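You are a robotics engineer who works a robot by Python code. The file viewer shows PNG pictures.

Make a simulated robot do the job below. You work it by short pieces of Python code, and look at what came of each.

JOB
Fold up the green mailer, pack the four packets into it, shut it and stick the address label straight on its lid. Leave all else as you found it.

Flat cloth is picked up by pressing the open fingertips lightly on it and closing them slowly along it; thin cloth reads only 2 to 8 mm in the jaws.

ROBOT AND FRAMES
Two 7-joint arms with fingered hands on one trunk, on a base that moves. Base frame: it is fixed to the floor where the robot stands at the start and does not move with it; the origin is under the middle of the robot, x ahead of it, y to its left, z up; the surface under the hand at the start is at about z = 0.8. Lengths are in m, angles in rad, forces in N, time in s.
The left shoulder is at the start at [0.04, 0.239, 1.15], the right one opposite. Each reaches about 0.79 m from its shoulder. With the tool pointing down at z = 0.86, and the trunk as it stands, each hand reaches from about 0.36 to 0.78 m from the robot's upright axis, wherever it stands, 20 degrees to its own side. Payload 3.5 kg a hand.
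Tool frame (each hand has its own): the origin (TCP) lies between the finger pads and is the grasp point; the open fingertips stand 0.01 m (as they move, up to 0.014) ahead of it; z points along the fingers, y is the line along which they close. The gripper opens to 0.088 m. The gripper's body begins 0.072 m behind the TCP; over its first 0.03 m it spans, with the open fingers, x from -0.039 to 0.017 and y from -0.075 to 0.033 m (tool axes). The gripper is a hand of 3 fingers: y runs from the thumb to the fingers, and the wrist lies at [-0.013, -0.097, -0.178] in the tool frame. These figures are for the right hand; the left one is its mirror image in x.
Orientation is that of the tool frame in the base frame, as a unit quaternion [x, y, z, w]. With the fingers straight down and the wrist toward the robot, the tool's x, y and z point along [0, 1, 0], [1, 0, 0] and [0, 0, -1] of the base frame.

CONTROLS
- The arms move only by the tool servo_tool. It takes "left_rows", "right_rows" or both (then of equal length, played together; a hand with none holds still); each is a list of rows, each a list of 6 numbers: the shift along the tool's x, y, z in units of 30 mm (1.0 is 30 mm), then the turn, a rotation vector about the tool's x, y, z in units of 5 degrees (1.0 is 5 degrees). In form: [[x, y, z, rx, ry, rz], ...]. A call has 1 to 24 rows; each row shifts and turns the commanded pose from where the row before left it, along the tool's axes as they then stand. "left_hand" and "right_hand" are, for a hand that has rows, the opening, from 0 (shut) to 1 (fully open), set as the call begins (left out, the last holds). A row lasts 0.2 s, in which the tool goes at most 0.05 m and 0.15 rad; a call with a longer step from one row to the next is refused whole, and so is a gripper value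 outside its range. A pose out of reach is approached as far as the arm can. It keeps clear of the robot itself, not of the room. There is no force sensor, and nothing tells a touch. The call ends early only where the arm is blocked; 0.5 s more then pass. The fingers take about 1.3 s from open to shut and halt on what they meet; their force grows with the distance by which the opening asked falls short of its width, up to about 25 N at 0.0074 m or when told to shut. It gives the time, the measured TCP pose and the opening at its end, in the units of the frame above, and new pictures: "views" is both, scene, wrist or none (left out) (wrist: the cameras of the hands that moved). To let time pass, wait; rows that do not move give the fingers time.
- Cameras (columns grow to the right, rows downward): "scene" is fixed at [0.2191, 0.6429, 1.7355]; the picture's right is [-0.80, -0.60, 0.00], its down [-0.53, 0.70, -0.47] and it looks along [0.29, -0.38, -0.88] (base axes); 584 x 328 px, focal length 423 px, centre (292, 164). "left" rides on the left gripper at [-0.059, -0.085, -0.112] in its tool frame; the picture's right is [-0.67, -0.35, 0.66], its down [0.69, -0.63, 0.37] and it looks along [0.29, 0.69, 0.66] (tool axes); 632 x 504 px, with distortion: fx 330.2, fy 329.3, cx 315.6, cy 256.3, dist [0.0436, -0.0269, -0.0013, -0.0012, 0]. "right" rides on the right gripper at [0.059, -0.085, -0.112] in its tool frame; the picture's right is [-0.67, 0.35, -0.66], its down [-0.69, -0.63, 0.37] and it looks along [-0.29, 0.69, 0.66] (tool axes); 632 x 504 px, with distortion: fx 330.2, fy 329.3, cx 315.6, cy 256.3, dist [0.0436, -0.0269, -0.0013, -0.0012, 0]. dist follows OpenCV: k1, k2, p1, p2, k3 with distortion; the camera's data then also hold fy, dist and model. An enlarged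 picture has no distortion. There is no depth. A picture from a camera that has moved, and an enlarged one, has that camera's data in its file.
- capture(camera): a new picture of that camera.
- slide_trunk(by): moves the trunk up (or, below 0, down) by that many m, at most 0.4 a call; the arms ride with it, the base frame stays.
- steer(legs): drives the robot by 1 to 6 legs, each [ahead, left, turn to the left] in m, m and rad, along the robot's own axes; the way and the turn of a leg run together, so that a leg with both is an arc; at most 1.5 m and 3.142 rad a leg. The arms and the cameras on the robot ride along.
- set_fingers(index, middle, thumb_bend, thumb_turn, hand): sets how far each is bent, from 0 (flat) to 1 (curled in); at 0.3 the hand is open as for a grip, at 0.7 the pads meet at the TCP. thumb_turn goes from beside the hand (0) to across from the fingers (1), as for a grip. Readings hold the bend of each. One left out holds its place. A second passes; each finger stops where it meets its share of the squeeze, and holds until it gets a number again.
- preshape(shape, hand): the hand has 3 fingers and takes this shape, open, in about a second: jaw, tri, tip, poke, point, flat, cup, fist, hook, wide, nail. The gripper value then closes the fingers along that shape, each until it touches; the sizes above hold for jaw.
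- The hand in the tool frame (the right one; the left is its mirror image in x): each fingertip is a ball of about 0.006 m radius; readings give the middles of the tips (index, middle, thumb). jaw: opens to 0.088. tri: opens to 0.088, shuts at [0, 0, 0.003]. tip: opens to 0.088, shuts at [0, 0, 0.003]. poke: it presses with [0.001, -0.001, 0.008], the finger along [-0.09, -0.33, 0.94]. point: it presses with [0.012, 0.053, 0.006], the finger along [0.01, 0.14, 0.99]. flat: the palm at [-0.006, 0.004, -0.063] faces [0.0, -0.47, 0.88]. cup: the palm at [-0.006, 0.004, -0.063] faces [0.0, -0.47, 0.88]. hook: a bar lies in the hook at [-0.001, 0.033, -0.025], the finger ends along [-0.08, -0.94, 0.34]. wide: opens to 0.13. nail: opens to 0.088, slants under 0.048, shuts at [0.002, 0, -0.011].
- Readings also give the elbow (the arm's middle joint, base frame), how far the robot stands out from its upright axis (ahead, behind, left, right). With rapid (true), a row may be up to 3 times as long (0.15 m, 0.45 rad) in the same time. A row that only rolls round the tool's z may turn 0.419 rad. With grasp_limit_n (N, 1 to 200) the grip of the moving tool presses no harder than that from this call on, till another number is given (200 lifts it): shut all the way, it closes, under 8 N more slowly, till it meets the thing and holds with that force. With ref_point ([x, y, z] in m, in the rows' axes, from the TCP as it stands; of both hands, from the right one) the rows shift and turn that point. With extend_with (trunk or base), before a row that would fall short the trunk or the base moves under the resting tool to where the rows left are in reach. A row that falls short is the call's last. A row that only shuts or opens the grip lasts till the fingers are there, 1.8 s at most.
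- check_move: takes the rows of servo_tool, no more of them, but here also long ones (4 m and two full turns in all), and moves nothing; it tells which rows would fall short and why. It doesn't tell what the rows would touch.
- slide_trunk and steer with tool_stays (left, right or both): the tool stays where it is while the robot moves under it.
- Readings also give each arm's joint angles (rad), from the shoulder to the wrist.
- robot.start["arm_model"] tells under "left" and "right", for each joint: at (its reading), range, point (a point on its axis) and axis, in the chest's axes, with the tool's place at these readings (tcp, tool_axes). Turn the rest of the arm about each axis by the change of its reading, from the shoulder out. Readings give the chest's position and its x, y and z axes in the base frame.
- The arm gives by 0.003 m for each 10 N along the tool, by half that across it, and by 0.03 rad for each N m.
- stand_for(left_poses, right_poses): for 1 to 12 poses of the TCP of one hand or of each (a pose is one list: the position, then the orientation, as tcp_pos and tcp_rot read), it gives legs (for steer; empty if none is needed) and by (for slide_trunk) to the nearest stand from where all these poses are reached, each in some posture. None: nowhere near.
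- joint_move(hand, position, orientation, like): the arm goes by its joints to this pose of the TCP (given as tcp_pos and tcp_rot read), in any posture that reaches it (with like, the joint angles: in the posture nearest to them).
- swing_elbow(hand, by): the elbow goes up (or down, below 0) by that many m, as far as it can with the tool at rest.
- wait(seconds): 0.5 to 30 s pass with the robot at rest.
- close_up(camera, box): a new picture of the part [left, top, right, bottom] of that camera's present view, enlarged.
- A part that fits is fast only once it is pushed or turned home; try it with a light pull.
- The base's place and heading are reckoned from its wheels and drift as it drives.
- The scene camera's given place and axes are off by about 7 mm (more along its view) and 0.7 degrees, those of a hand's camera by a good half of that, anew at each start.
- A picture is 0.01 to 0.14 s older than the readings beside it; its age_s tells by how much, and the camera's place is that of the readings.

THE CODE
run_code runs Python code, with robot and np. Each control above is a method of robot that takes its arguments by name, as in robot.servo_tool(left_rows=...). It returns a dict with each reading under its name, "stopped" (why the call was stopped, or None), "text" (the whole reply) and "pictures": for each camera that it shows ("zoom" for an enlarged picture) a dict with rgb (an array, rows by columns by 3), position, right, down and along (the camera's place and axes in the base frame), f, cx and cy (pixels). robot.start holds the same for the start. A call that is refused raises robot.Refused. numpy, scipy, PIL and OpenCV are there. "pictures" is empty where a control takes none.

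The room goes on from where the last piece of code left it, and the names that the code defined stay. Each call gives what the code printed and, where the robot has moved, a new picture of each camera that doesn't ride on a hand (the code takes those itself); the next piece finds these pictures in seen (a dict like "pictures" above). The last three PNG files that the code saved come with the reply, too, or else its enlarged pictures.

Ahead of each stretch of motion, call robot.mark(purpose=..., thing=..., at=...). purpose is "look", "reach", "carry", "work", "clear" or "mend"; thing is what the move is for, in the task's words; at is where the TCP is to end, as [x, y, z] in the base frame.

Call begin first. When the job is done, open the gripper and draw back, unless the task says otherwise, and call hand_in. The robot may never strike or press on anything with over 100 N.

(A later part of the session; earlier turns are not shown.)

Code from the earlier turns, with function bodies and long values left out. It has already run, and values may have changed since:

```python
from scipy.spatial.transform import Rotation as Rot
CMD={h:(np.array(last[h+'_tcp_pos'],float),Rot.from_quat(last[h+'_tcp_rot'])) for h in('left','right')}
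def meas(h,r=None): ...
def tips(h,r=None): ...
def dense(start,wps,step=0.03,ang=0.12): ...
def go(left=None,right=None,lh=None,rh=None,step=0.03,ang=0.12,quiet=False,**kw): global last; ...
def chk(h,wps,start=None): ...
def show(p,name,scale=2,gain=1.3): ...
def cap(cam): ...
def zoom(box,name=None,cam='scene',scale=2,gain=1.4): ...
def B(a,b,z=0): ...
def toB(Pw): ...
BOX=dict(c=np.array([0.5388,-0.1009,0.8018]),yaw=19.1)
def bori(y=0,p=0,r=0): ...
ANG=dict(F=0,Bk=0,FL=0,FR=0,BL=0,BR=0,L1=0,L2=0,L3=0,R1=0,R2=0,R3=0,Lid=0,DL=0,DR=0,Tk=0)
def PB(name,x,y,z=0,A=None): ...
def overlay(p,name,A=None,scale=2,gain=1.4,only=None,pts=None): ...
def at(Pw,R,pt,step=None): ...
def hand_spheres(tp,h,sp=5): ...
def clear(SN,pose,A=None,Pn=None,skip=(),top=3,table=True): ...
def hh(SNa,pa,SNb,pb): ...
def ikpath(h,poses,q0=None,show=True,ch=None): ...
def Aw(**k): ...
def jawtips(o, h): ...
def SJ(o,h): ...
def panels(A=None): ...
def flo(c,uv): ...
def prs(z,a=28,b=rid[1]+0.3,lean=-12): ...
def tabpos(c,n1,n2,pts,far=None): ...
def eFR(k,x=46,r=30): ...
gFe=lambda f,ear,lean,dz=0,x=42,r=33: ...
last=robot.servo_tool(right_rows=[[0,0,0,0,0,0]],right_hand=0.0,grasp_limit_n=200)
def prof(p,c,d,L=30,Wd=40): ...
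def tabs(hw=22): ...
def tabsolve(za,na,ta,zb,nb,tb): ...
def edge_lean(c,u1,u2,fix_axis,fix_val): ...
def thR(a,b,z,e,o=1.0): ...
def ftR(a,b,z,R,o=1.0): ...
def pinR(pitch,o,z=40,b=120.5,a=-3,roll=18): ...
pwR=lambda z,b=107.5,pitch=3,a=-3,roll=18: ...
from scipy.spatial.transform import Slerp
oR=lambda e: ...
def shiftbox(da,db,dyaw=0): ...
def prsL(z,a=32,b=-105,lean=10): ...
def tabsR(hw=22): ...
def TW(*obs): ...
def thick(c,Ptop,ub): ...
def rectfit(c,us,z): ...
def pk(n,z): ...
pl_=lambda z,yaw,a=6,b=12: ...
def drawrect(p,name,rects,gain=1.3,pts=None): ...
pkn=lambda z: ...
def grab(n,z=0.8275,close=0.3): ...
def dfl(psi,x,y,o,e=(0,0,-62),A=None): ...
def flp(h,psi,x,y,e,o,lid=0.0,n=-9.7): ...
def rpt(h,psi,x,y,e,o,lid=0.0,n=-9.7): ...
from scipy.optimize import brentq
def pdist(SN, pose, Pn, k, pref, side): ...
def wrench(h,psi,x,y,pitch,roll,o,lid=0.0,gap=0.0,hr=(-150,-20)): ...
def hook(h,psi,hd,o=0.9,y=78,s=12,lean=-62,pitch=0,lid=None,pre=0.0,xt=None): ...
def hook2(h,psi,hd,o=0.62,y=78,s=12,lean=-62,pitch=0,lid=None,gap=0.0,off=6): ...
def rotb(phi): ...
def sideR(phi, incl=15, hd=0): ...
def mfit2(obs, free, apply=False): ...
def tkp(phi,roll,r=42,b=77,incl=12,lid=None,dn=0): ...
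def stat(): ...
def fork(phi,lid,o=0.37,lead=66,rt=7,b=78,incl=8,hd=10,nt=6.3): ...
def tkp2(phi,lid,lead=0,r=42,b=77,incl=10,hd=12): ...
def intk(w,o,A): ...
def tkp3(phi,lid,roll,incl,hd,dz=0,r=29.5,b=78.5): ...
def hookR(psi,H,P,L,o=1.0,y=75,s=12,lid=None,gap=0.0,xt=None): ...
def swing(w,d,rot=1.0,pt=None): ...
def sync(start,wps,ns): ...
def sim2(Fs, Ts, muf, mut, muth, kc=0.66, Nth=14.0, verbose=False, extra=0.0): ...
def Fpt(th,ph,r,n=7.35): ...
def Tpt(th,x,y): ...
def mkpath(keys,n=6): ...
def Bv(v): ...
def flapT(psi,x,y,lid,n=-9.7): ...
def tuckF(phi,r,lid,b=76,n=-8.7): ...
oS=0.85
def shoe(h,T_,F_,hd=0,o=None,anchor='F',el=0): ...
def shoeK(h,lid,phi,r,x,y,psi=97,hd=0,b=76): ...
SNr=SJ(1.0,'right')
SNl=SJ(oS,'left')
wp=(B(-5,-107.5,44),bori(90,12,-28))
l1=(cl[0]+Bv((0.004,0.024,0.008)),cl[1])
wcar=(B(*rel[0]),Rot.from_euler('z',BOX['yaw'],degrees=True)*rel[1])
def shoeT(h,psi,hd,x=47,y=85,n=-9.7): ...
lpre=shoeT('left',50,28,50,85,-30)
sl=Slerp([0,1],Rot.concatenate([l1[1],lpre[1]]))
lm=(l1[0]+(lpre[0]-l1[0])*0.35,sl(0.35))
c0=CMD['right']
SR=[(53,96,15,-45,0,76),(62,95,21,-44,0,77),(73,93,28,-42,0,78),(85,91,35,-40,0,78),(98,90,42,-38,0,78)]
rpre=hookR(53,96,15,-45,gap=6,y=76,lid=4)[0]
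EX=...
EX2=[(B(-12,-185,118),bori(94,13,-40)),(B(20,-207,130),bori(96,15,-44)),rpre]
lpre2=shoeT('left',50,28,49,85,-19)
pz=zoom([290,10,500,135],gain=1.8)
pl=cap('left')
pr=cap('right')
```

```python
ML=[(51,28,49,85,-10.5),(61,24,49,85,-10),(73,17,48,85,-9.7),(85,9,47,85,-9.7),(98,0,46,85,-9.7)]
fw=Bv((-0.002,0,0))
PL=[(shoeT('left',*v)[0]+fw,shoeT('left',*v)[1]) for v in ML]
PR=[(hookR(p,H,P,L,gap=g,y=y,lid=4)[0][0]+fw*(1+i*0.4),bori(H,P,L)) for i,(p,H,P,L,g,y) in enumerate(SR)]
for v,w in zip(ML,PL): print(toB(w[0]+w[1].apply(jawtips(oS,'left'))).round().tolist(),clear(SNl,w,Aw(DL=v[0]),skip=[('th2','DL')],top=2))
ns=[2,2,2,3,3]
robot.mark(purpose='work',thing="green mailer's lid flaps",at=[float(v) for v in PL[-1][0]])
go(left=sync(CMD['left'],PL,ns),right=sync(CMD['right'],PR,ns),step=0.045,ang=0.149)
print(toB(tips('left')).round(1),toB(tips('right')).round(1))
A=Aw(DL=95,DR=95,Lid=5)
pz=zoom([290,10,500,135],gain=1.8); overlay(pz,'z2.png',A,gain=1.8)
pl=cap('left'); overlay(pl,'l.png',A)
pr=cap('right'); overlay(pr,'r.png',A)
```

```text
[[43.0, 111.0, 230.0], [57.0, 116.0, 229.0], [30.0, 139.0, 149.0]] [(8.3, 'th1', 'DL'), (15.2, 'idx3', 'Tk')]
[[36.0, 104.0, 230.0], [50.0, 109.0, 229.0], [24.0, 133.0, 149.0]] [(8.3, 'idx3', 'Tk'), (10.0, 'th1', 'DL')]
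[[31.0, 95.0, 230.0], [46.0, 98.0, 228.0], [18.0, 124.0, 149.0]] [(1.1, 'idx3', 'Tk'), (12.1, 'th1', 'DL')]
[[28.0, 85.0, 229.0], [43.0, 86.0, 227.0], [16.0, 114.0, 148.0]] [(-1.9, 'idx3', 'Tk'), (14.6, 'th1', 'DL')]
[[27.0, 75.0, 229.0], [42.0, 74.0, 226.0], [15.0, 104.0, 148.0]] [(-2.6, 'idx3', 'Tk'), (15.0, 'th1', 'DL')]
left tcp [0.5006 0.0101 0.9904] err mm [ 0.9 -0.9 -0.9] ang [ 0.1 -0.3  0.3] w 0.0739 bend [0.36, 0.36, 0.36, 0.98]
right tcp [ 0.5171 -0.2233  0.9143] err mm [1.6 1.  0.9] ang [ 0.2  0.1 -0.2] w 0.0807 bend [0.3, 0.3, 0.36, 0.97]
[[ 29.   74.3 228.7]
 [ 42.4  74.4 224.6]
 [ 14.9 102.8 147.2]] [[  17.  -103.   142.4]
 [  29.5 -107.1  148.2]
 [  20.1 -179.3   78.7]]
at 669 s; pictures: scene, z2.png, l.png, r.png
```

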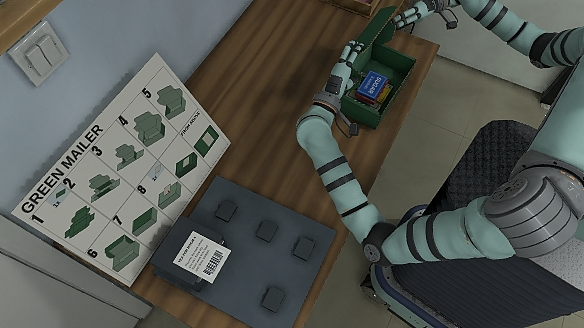

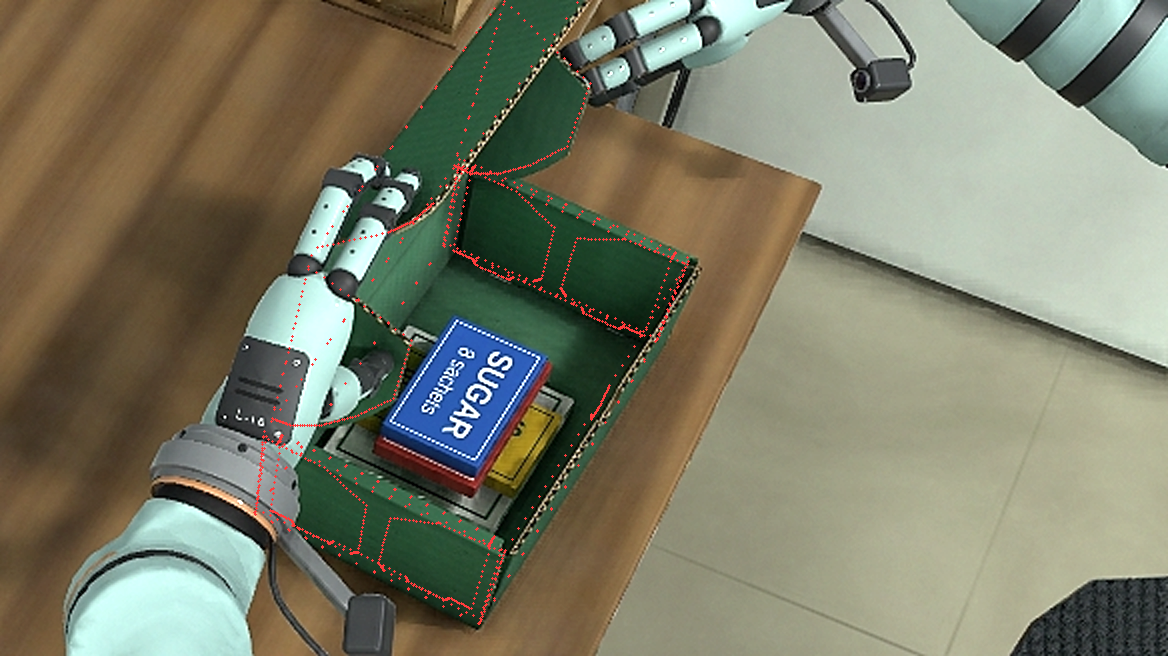

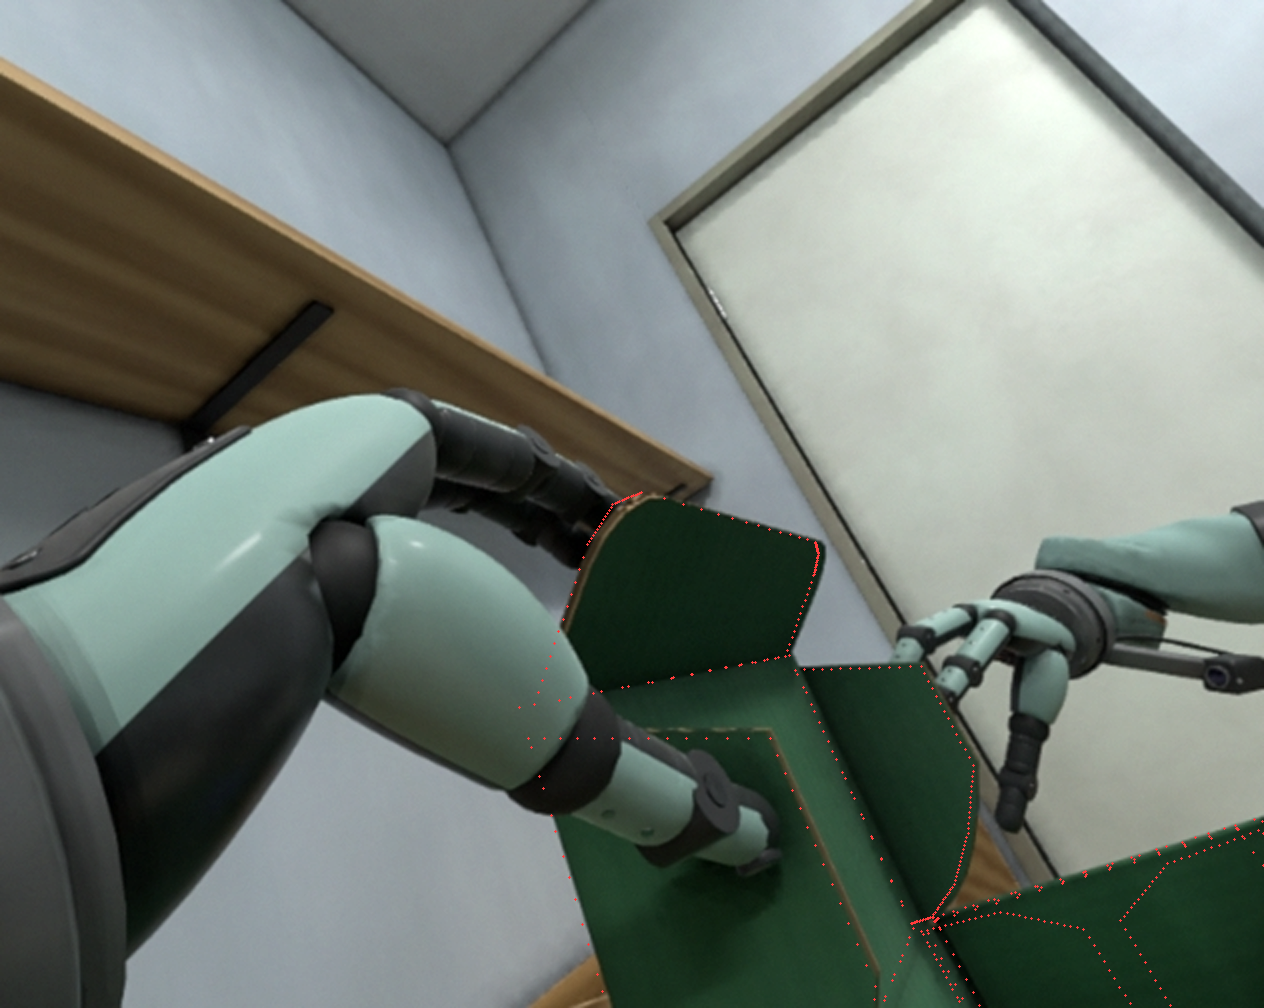

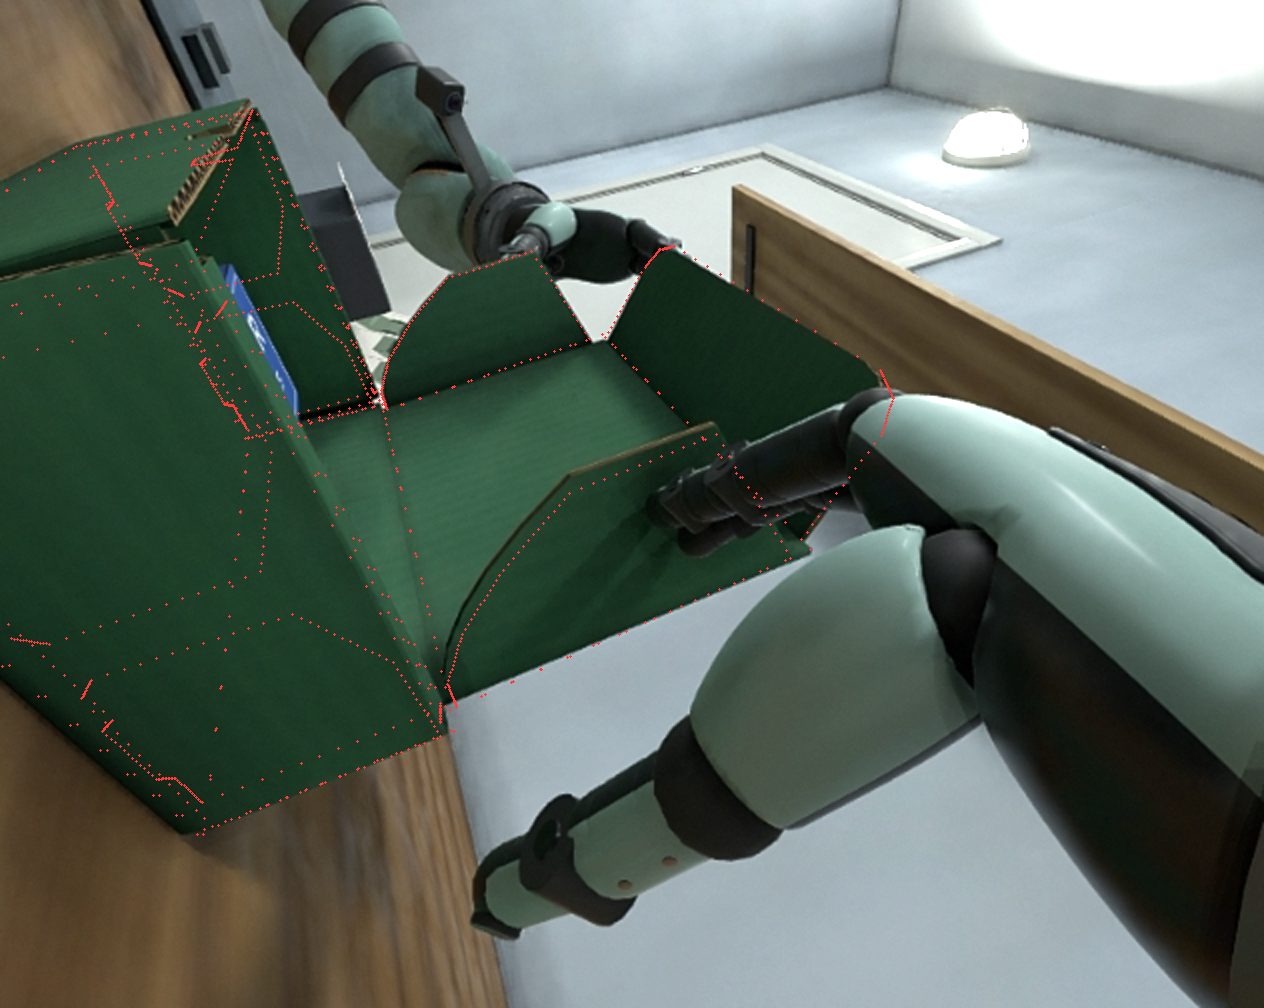

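```python
ANG.update(DL=95,DR=95,Lid=5)
Wf=mfit2([(pl,'DL',(55,-97,-2.7),(769,733)),(pl,'DL',(55,-53.6,-2.7),(877,973)),(pl,'DR',(55,97,0),(924,661)),(pl,'DR',(55,53.6,0),(977,766)),(pl,'Lid',(123.5,-100.5,0),(795,653)),(pl,'Tk',((58,-70,0),(58,70,0)),(740,520)),
 (pr,'DR',(55,97,0),(712,422)),(pr,'DR',(55,53.6,0),(568,473)),(pr,'DL',(55,-97,0),(535,252)),(pr,'F',(63.7,-108.3,-1.3),(249,102)),(pr,'Lid',(123.5,-100.5,-2.7),(812,549)),(pr,'R1',(0,65,-2.7),(190,834)),
 (pz,'F',(63.7,108.3,-1.3),(698,266)),(pz,'F',(63.7,-108.3,-1.3),(512,555)),(pz,'L1',(0,65,-1.35),(476,629)),(pz,'DL',(55,-97,-1.3),(408,340))],['x','y','yaw','Lid','DL','DR','Tk'],apply=True)
for k,P_ in (('DL',tips('left')[2:]),('Tk',tips('left')[:2]),('DR',tips('right')[:2])):
    o_=Wf(k,(0,0,0)); Mx=np.array([Wf(k,v)-o_ for v in np.eye(3)])*1000
    print(k,((P_-o_)@Mx.T*1000).round(1).tolist())
```

```text
{'x': -3.1, 'y': 0.1, 'yaw': -0.8, 'Lid': 4.0, 'DL': 97.1, 'DR': 98.8, 'Tk': 52.1} res mm 1.5
DL [[46.4, -83.8, -7.9]]
Tk [[48.1, 74.4, -14.7], [34.9, 74.6, -19.1]]
DR [[41.3, 78.9, -9.0], [28.0, 84.1, -10.9]]
at 669 s; pictures: none, as the robot has not moved
```

```python
ANG['Tk']=47
JL=jawtips(oS,'left'); cl=CMD['left']; T0=toB(cl[0]+cl[1].apply(JL[2])); F0=toB(cl[0]+cl[1].apply(JL[0])); print(T0.round(1),F0.round(1))
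def shoeL(lid,phi,r,x,y):
    T_=flapT(97,x,y,lid); T_[1]=T0[1]; return shoe('left',T_,tuckF(phi,r,lid,F0[1]),0)
r0=CMD['right'][:2]; ixR=jawtips(1,'right')[0]
KK=[(11.5,57,45,45,76),(19,57,43,44,76),(27,57,42,44,76),(39,57,42,44,76),(51,57,42,44,76)]
SWL=[shoeL(*k) for k in KK]; SWR=[swing((r0[0]-np.array([0,0,0.001]),r0[1]),k[0]-4,0.2,ixR) for k in KK]
for k,wl,wr in zip(KK,SWL,SWR):
    A=Aw(Lid=k[0],Tk=k[1]); Pn=panels(A); M=Pn['DL'][0]; tp=toB(wl[0]+wl[1].apply(JL))
    print(k[0],tp[0].round(),'thumb',((tp[2]-M[:3,3])@M[:3,:3]).round(),clear(SNl,wl,A,skip=[('th2','DL'),('idx3','Tk')],top=2),clear(SNr,wr,A,skip=[('idx','DR'),('mid','DR')],top=2))
print(chk('left',SWL)['stopped'],chk('right',SWR)['stopped'])
robot.mark(purpose='work',thing="green mailer's lid",at=[float(v) for v in SWL[-1][0]])
go(left=sync(CMD['left'],SWL[:3],[4,2,2]),right=sync(CMD['right'],SWR[:3],[4,2,2]),step=0.045,ang=0.149)
print(toB(tips('left')).round(1),toB(tips('right')).round(1))
A=Aw(Lid=27,Tk=57)
pz=zoom([290,10,500,135],gain=1.8); overlay(pz,'z2.png',A,gain=1.8)
pl=cap('left'); overlay(pl,'l.png',A)
pr=cap('right'); overlay(pr,'r.png',A)
```

```text
[ 16.2 103.5 148.4] [ 29.3  74.9 229.4]
11.5 [  8.  75. 213.] thumb [ 45. -74.  -9.] [(4.9, 'mid3', 'Tk'), (14.2, 'th1', 'DL')] [(25.7, 'mid3', 'Lid'), (46.8, 'mid2', 'Tk')]
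19 [ -9.  75. 203.] thumb [ 44. -74.  -9.] [(4.7, 'mid3', 'Tk'), (14.4, 'th1', 'DL')] [(25.3, 'mid3', 'Lid'), (46.8, 'mid2', 'Tk')]
27 [-26.  75. 191.] thumb [ 45. -73. -10.] [(4.5, 'mid3', 'Tk'), (14.5, 'th1', 'DL')] [(25.2, 'mid3', 'Lid'), (42.0, 'idx3', 'R2')]
39 [-51.  75. 169.] thumb [ 45. -73. -10.] [(4.5, 'mid3', 'Tk'), (14.5, 'th1', 'DL')] [(25.3, 'mid3', 'Lid'), (25.4, 'idx3', 'R2')]
51 [-69.  75. 142.] thumb [ 45. -73. -10.] [(4.0, 'th2', 'L2'), (4.5, 'mid3', 'Tk')] [(7.4, 'idx3', 'R2'), (8.8, 'idx3', 'R3')]
every row is in reach
left fingertips at the last pose, as now bent (base frame): [[0.409, -0.014, 0.944], [0.42, -0.013, 0.952], [0.457, 0.02, 0.88]]
every row is in reach
right fingertips at the last pose, as now bent (base frame): [[0.472, -0.188, 0.883], [0.483, -0.191, 0.89], [0.492, -0.262, 0.821]]
None None
left tcp [0.462  0.0076 0.9554] err mm [ 1.3 -0.9  0.4] ang [0.1 0.  0.3] w 0.0746 bend [0.36, 0.36, 0.36, 0.98]
right tcp [ 0.494  -0.2259  0.8881] err mm [1.4 0.1 0.4] ang [ 0.1 -0.  -0.1] w 0.0805 bend [0.3, 0.3, 0.36, 0.97]
[[-24.3  74.2 192. ]
 [-10.4  74.3 193.5]
 [ -4.6 105.8 110.9]] [[  -5.1 -102.2  115.8]
 [   7.9 -107.8  122.6]
 [   5.4 -180.2   52.7]]
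at 680 s; pictures: scene, z2.png, l.png, r.png
```

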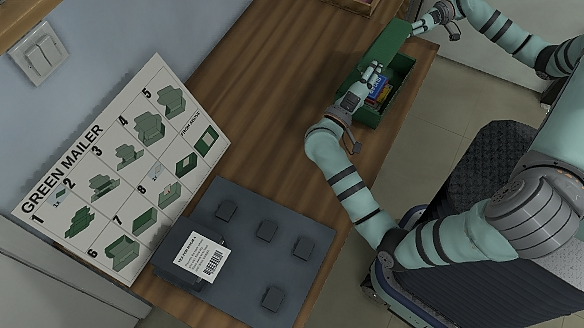

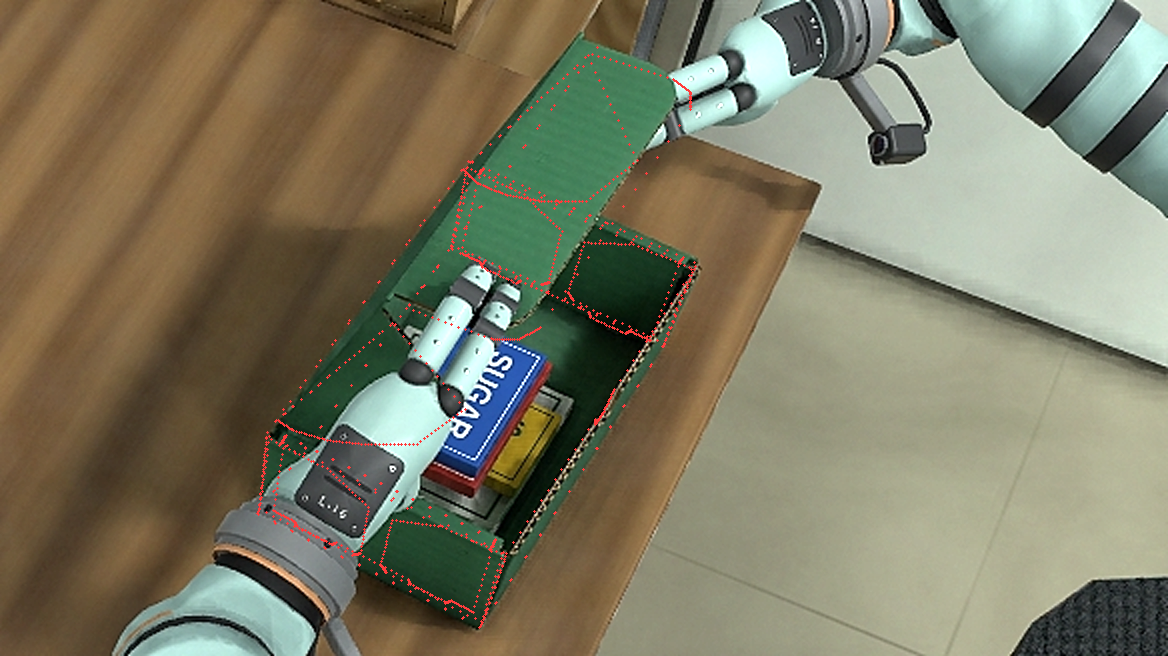

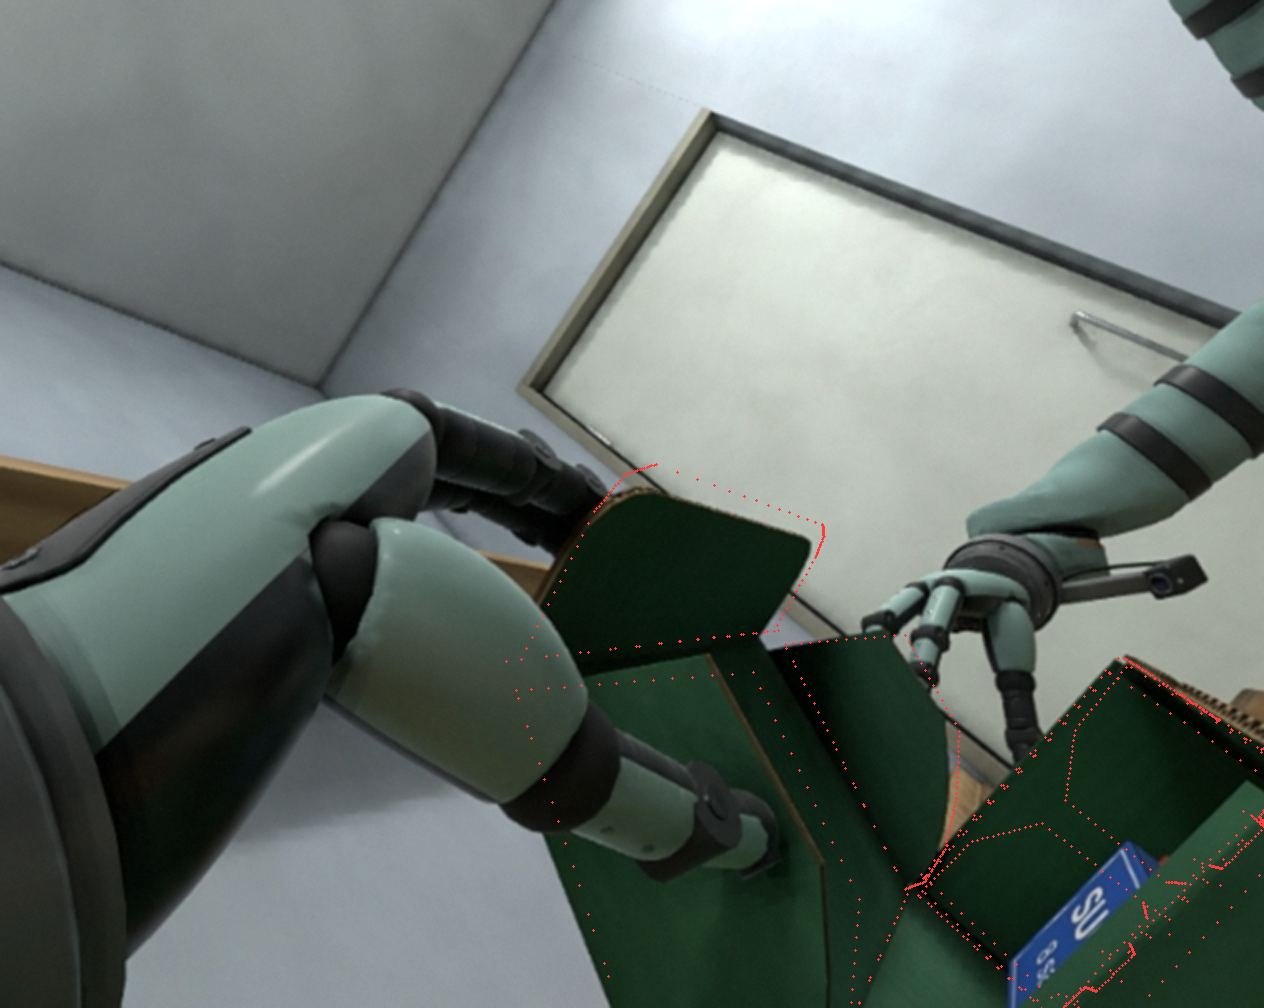

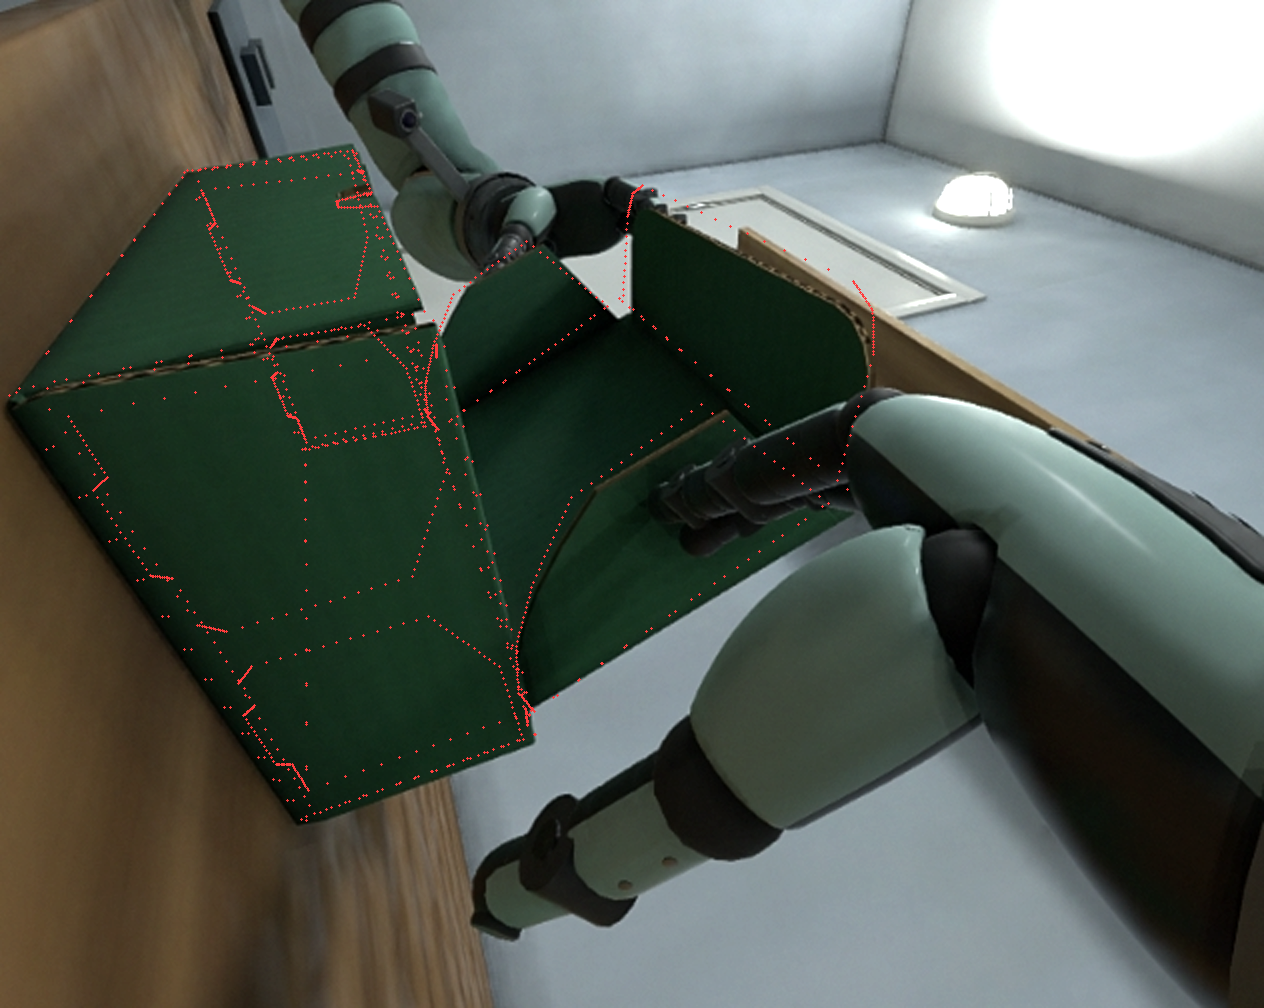

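```python
ANG.update(Lid=24,Tk=62)
Wf=mfit2([(pl,'DL',(55,-97,-2.7),(706,657)),(pl,'DL',(55,-53.6,-2.7),(820,864)),(pl,'DR',(55,97,0),(884,630)),(pl,'Lid',(123.5,-100.5,0),(762,636)),(pl,'Tk',((58,-70,0),(58,70,0)),(740,516)),
 (pr,'DR',(55,97,0),(725,410)),(pr,'DR',(55,53.6,0),(594,489)),(pr,'DL',(55,-97,0),(541,247)),(pr,'F',(63.7,-108.3,-2.7),(351,145)),(pr,'R1',(0,65,-2.7),(298,824)),(pr,'Tk',((58,-70,0),(58,70,0)),(760,266)),
 (pz,'F',(63.7,108.3,-1.3),(698,266)),(pz,'F',(63.7,-108.3,-1.3),(512,555)),(pz,'L1',(0,65,-1.35),(477,629)),(pz,'Lid',(123.5,-100.5,-2.7),(583,35)),(pz,'Tk',((58,-70,-1.3),(58,70,-1.3)),(600,215))],['x','y','yaw','Lid','DL','DR','Tk'],apply=True)
for k,P_ in (('DL',tips('left')[2:]),('Tk',tips('left')[:2]),('DR',tips('right')[:2])):
    o_=Wf(k,(0,0,0)); Mx=np.array([Wf(k,v)-o_ for v in np.eye(3)])*1000
    print(k,((P_-o_)@Mx.T*1000).round(1).tolist())
```

```text
{'x': -1.7, 'y': -0.1, 'yaw': -0.2, 'Lid': 22.3, 'DL': 97.0, 'DR': 99.3, 'Tk': 68.2} res mm 2.3
DL [[48.7, -67.4, -11.2]]
Tk [[46.4, 74.1, -10.1], [32.6, 74.2, -12.0]]
DR [[46.9, 72.0, -9.4], [31.6, 73.7, -12.6]]
at 680 s; pictures: none, as the robot has not moved
```

```python
KK=[(35,57,41,40,76),(44,57,40,39,76),(53,57,40,39,76)]
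SWL=[shoeL(*k) for k in KK]
SWR=[]
for k in KK:
    R=rotb((k[0]-4)*0.2)*r0[1]; q=PB('DR',37,79,-9,Aw(Lid=k[0],DR=99)); q[1]=toB(CMD['right'][0]+CMD['right'][1].apply(ixR))[1]; SWR.append(at(B(*q),R,ixR)[:2])
for k,wl,wr in zip(KK,SWL,SWR):
    A=Aw(Lid=k[0]-4,Tk=67); Pn=panels(A); M=Pn['DL'][0]; M2_=Pn['DR'][0]; tp=toB(wl[0]+wl[1].apply(JL)); tr=toB(wr[0]+wr[1].apply(ixR))
    print(k[0],tp[2].round(),'thumb',((tp[2]-M[:3,3])@M[:3,:3]).round(),tr.round(),((tr-M2_[:3,3])@M2_[:3,:3]).round(),clear(SNl,wl,A,skip=[('th2','DL'),('idx3','Tk')],top=2),clear(SNr,wr,A,skip=[('idx','DR'),('mid','DR')],top=2))
go(left=sync(CMD['left'],SWL,[3,2,2]),right=sync(CMD['right'],SWR,[3,2,2]),step=0.045,ang=0.149)
print(toB(tips('left')).round(1),toB(tips('right')).round(1))
A=Aw(Lid=48,Tk=68)
pz=zoom([290,10,500,135],gain=1.8); overlay(pz,'z2.png',A,gain=1.8)
pl=cap('left'); overlay(pl,'l.png',A)
pr=cap('right'); overlay(pr,'r.png',A)
```

```text
35 [ -7. 105. 103.] thumb [ 45. -69. -10.] [  -8. -103.  110.] [ 42.  76. -10.] [(4.2, 'mid3', 'Tk'), (15.0, 'th1', 'DL')] [(24.0, 'mid3', 'Lid'), (37.0, 'idx3', 'R2')]
44 [-11. 105.  91.] thumb [ 45. -69. -10.] [ -14. -103.   98.] [ 42.  76. -10.] [(4.1, 'mid3', 'Tk'), (15.0, 'th1', 'DL')] [(24.1, 'mid3', 'Lid'), (24.7, 'idx3', 'R2')]
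53 [-14. 105.  79.] thumb [ 45. -69. -10.] [ -18. -103.   85.] [ 42.  76. -10.] [(3.9, 'th2', 'L2'), (4.1, 'mid3', 'Tk')] [(11.6, 'idx3', 'R2'), (13.0, 'idx3', 'R3')]
left tcp [0.4347 0.0058 0.9127] err mm [ 2.8 -1.   0.2] ang [0.1 0.1 0.5] w 0.074 bend [0.36, 0.36, 0.36, 0.98]
right tcp [ 0.4832 -0.2257  0.8602] err mm [2.3 1.1 2.2] ang [0.3 0.3 0.1] w 0.0784 bend [0.32, 0.3, 0.36, 0.97]
[[-66.8  73.9 139. ]
 [-55.3  74.  147. ]
 [-11.4 106.3  77.1]] [[ -14.6 -103.1   85.9]
 [  -4.6 -107.    96.1]
 [  -0.  -179.2   25.2]]
at 689 s; pictures: scene, z2.png, l.png, r.png
```

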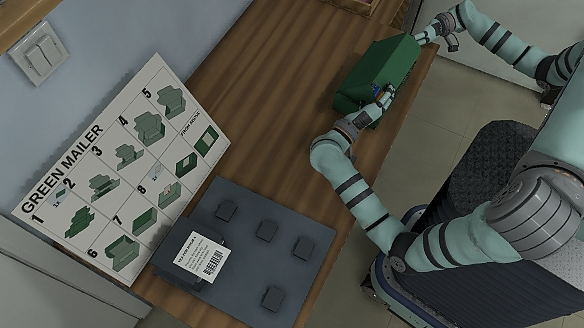

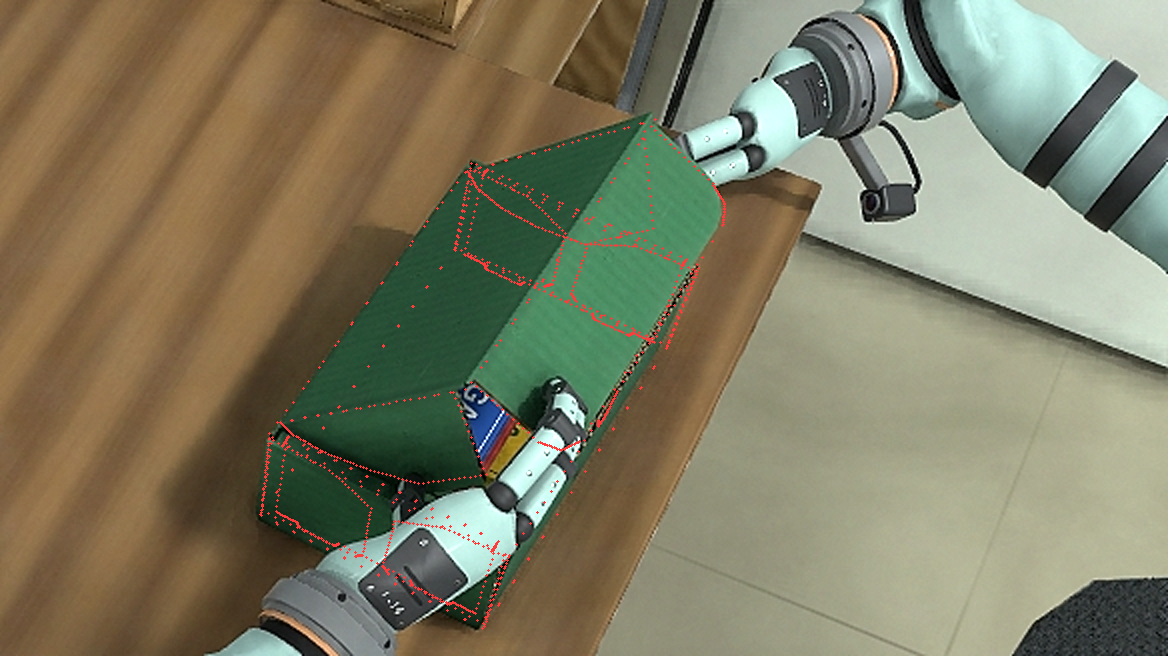

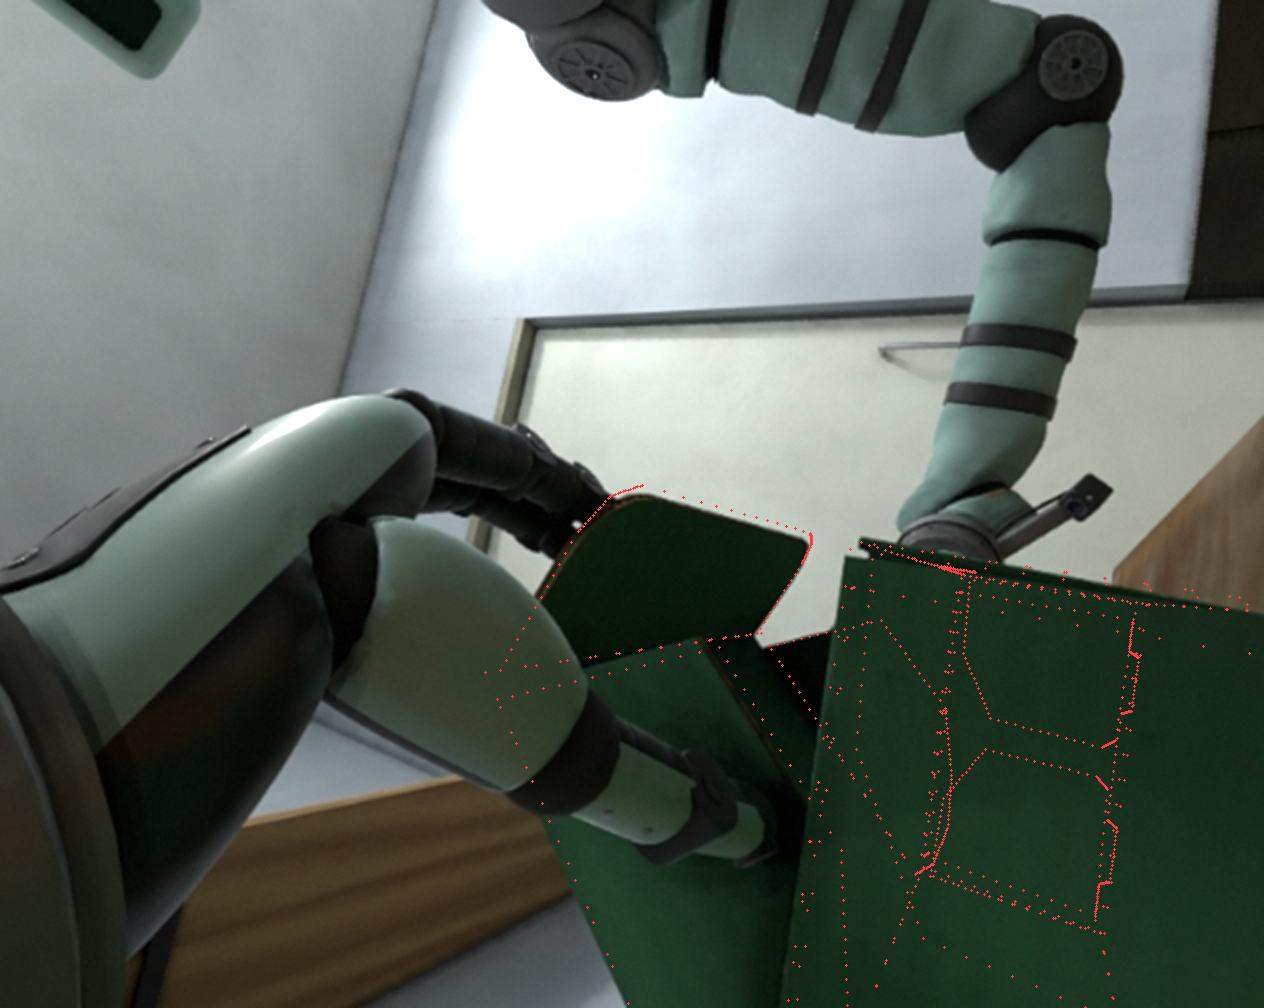

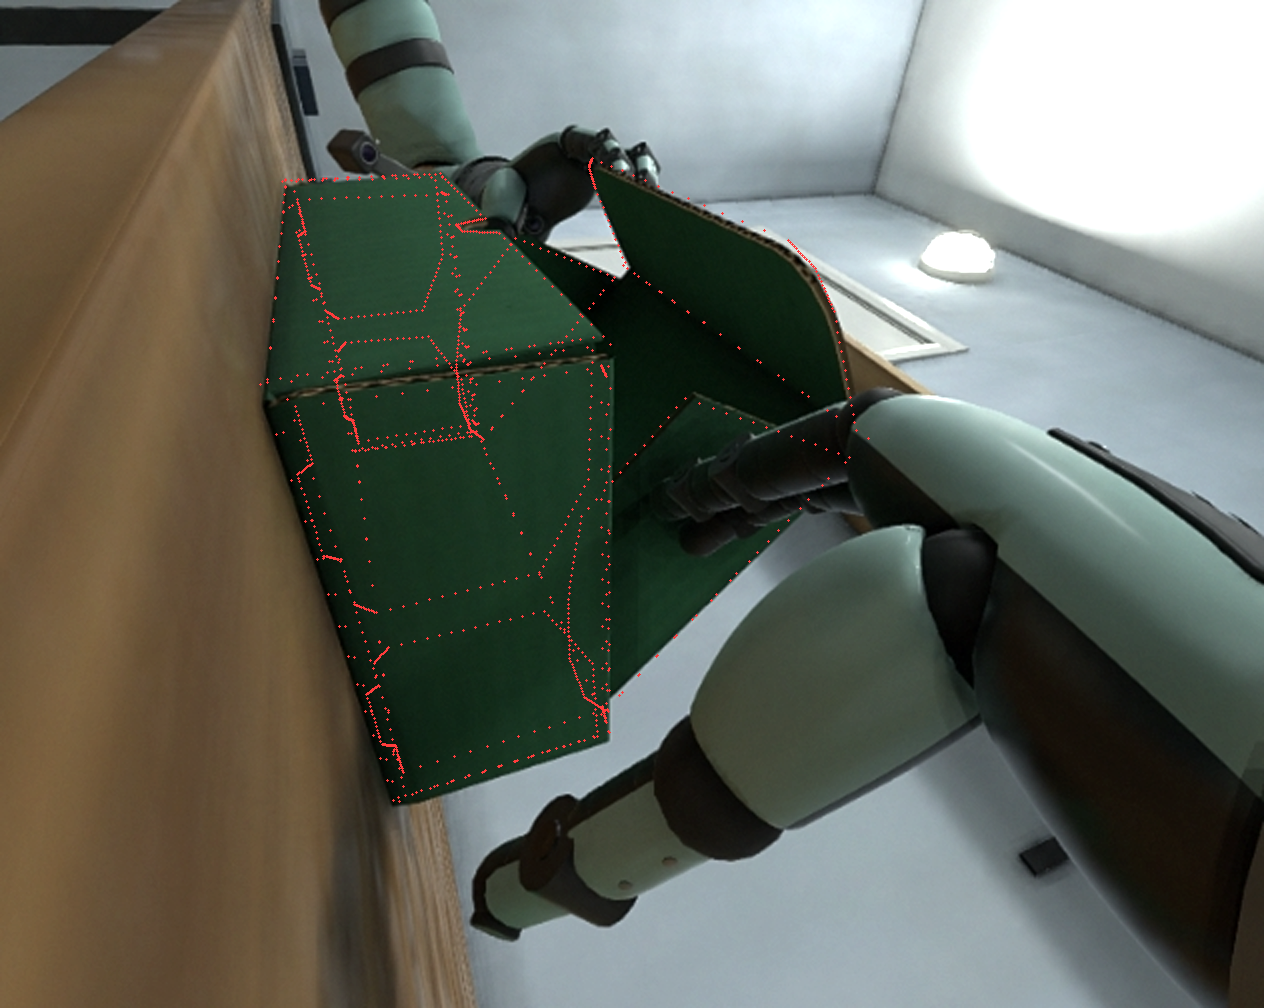

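```python
ANG.update(Lid=47.5,Tk=69)
Wf=mfit2([(pl,'DL',(55,-97,-2.7),(697,641)),(pl,'Lid',(123.5,-100.5,0),(757,636)),(pl,'Tk',((58,-70,0),(58,70,0)),(740,520)),
 (pr,'DR',(55,97,-1),(692,394)),(pr,'F',(63.7,-108.3,-2.7),(441,174)),(pr,'R1',(0,65,-2.7),(395,805)),(pr,'Tk',((58,-70,0),(58,70,0)),(720,225)),
 (pz,'F',(63.7,108.3,-1.3),(698,266)),(pz,'L1',(0,65,-1.35),(480,630)),(pz,'L1',(0,-65,-1.35),(257,519)),(pz,'Lid',(123.5,-100.5,-2.7),(648,114)),(pz,'DL',(55,-97,-1.3),(486,481)),(pz,'Tk',((0,95,-1.3),(40,95,-1.3)),(500,400))],['x','y','yaw','Lid','DL','DR','Tk'],apply=True)
print(BOX)
oG=0.56; JR=jawtips(oG,'right'); SNg=SJ(oG,'right'); fm=(JR[0]+JR[1])/2; Dg=np.linalg.norm((fm-JR[2])[1:])*1000; print('D',Dg)
def front(lid,phi,r,b=8,dn=0,o=oG,nf=-8.7):
    J=jawtips(o,'right'); f=(J[0]+J[1])/2; D=np.linalg.norm((f-J[2])[1:])*1000
    A=Aw(Lid=lid,Tk=phi); T_=PB('Tk',r,b,-9.5-dn,A)
    yf=brentq(lambda y:np.linalg.norm(PB('Lid',y,b,nf-dn,A)-T_)-D,30,123); F_=PB('Lid',yf,b,nf-dn,A); v=F_-T_
    u=(f-J[2]); pit=np.degrees(np.arctan2(v[2],v[0]))+np.degrees(np.arctan2(u[2],u[1])); R=bori(0,pit,0)
    return at(B(*T_),R,J[2])[:2],A,yf,pit
KG=[(48,69,37),(51,78,37),(55,90,38),(60,102,39),(65,107,39),(69,107,38)]
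SNc=hand_spheres(np.array(last['left_fingertips']),'left')
for k in KG:
    w,A,yf,pit=front(*k); A.update(DL=89,DR=89); print(k,'yf %.0f pitch %.0f'%(yf,pit),toB(w[0]+w[1].apply(JR[2])).round(),'tip',PB('Tk',58,0,-2.7,A).round(1),clear(SNg,w,A,skip=[('th2','Tk'),('idx3','Lid'),('mid3','Lid')],top=3))
print(hh(SNg,front(*KG[0])[0],SNc,meas('left')))
ikpath('right',[front(*k)[0] for k in KG[::2]+KG[-1:]])
```

```text
{'x': 0.1, 'y': 0.6, 'yaw': 0.4, 'Lid': 47.0, 'DL': 93.8, 'DR': 102.3, 'Tk': 71.5} res mm 3.6
{'c': array([ 0.4796, -0.0824,  0.8018]), 'yaw': 4.523001959017018}
D 61.72335972709198
(48, 69, 37) yf 98 pitch -3 [-60.   8. 143.] tip [-75.9   0.  128. ] [(13.6, 'mid2', 'Lid'), (14.6, 'th1', 'Tk'), (72.5, 'th2', 'F')]
(51, 78, 37) yf 96 pitch 4 [-62.   8. 131.] tip [-74.4   0.  112.5] [(13.3, 'mid2', 'Lid'), (13.5, 'th1', 'Tk'), (59.9, 'th2', 'F')]
(55, 90, 38) yf 93 pitch 13 [-62.   8. 114.] tip [-68.7   0.   93.9] [(11.8, 'th1', 'Tk'), (12.6, 'mid2', 'Lid'), (43.3, 'th2', 'F')]
(60, 102, 39) yf 87 pitch 21 [-60.   8.  96.] tip [-60.    0.   76.2] [(9.3, 'th1', 'Tk'), (12.2, 'mid2', 'Lid'), (26.2, 'th2', 'F')]
(65, 107, 39) yf 83 pitch 26 [-59.   8.  84.] tip [-55.5   0.   63.8] [(7.8, 'th1', 'Tk'), (12.2, 'mid2', 'Lid'), (14.2, 'th2', 'F')]
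(69, 107, 38) yf 82 pitch 29 [-60.   8.  76.] tip [-55.1   0.   55.3] [(6.8, 'th2', 'F'), (7.3, 'th1', 'Tk'), (12.4, 'mid2', 'Lid')]
(52.3, 'th1', 'mid3')
  q [ 0.61 -0.4  -0.1   2.14  0.58 -2.6   1.  ] e 0.000 m 0.00 elb [ 0.19 -0.11  0.9 ]
  q [ 0.43 -0.02 -0.42  2.29  0.46 -2.16  1.08] e 0.000 m 0.22 elb [ 0.16 -0.21  0.86]
  q [ 0.34  0.24 -0.63  2.31  0.15 -1.73  1.17] e 0.000 m 0.20 elb [ 0.14 -0.29  0.85]
  q [ 0.31  0.28 -0.67  2.31  0.06 -1.65  1.2 ] e 0.000 m 0.20 elb [ 0.13 -0.3   0.85]
at 689 s; pictures: none, as the robot has not moved
```

```python
import inspect
ps=cap('scene'); show(ps,'s.png',2,1.0)
pr=cap('right'); show(pr,'r.png',2,1.0)
pl=cap('left'); show(pl,'l.png',2,1.0)
```

```text
at 694 s; pictures: s.png, r.png, l.png
```

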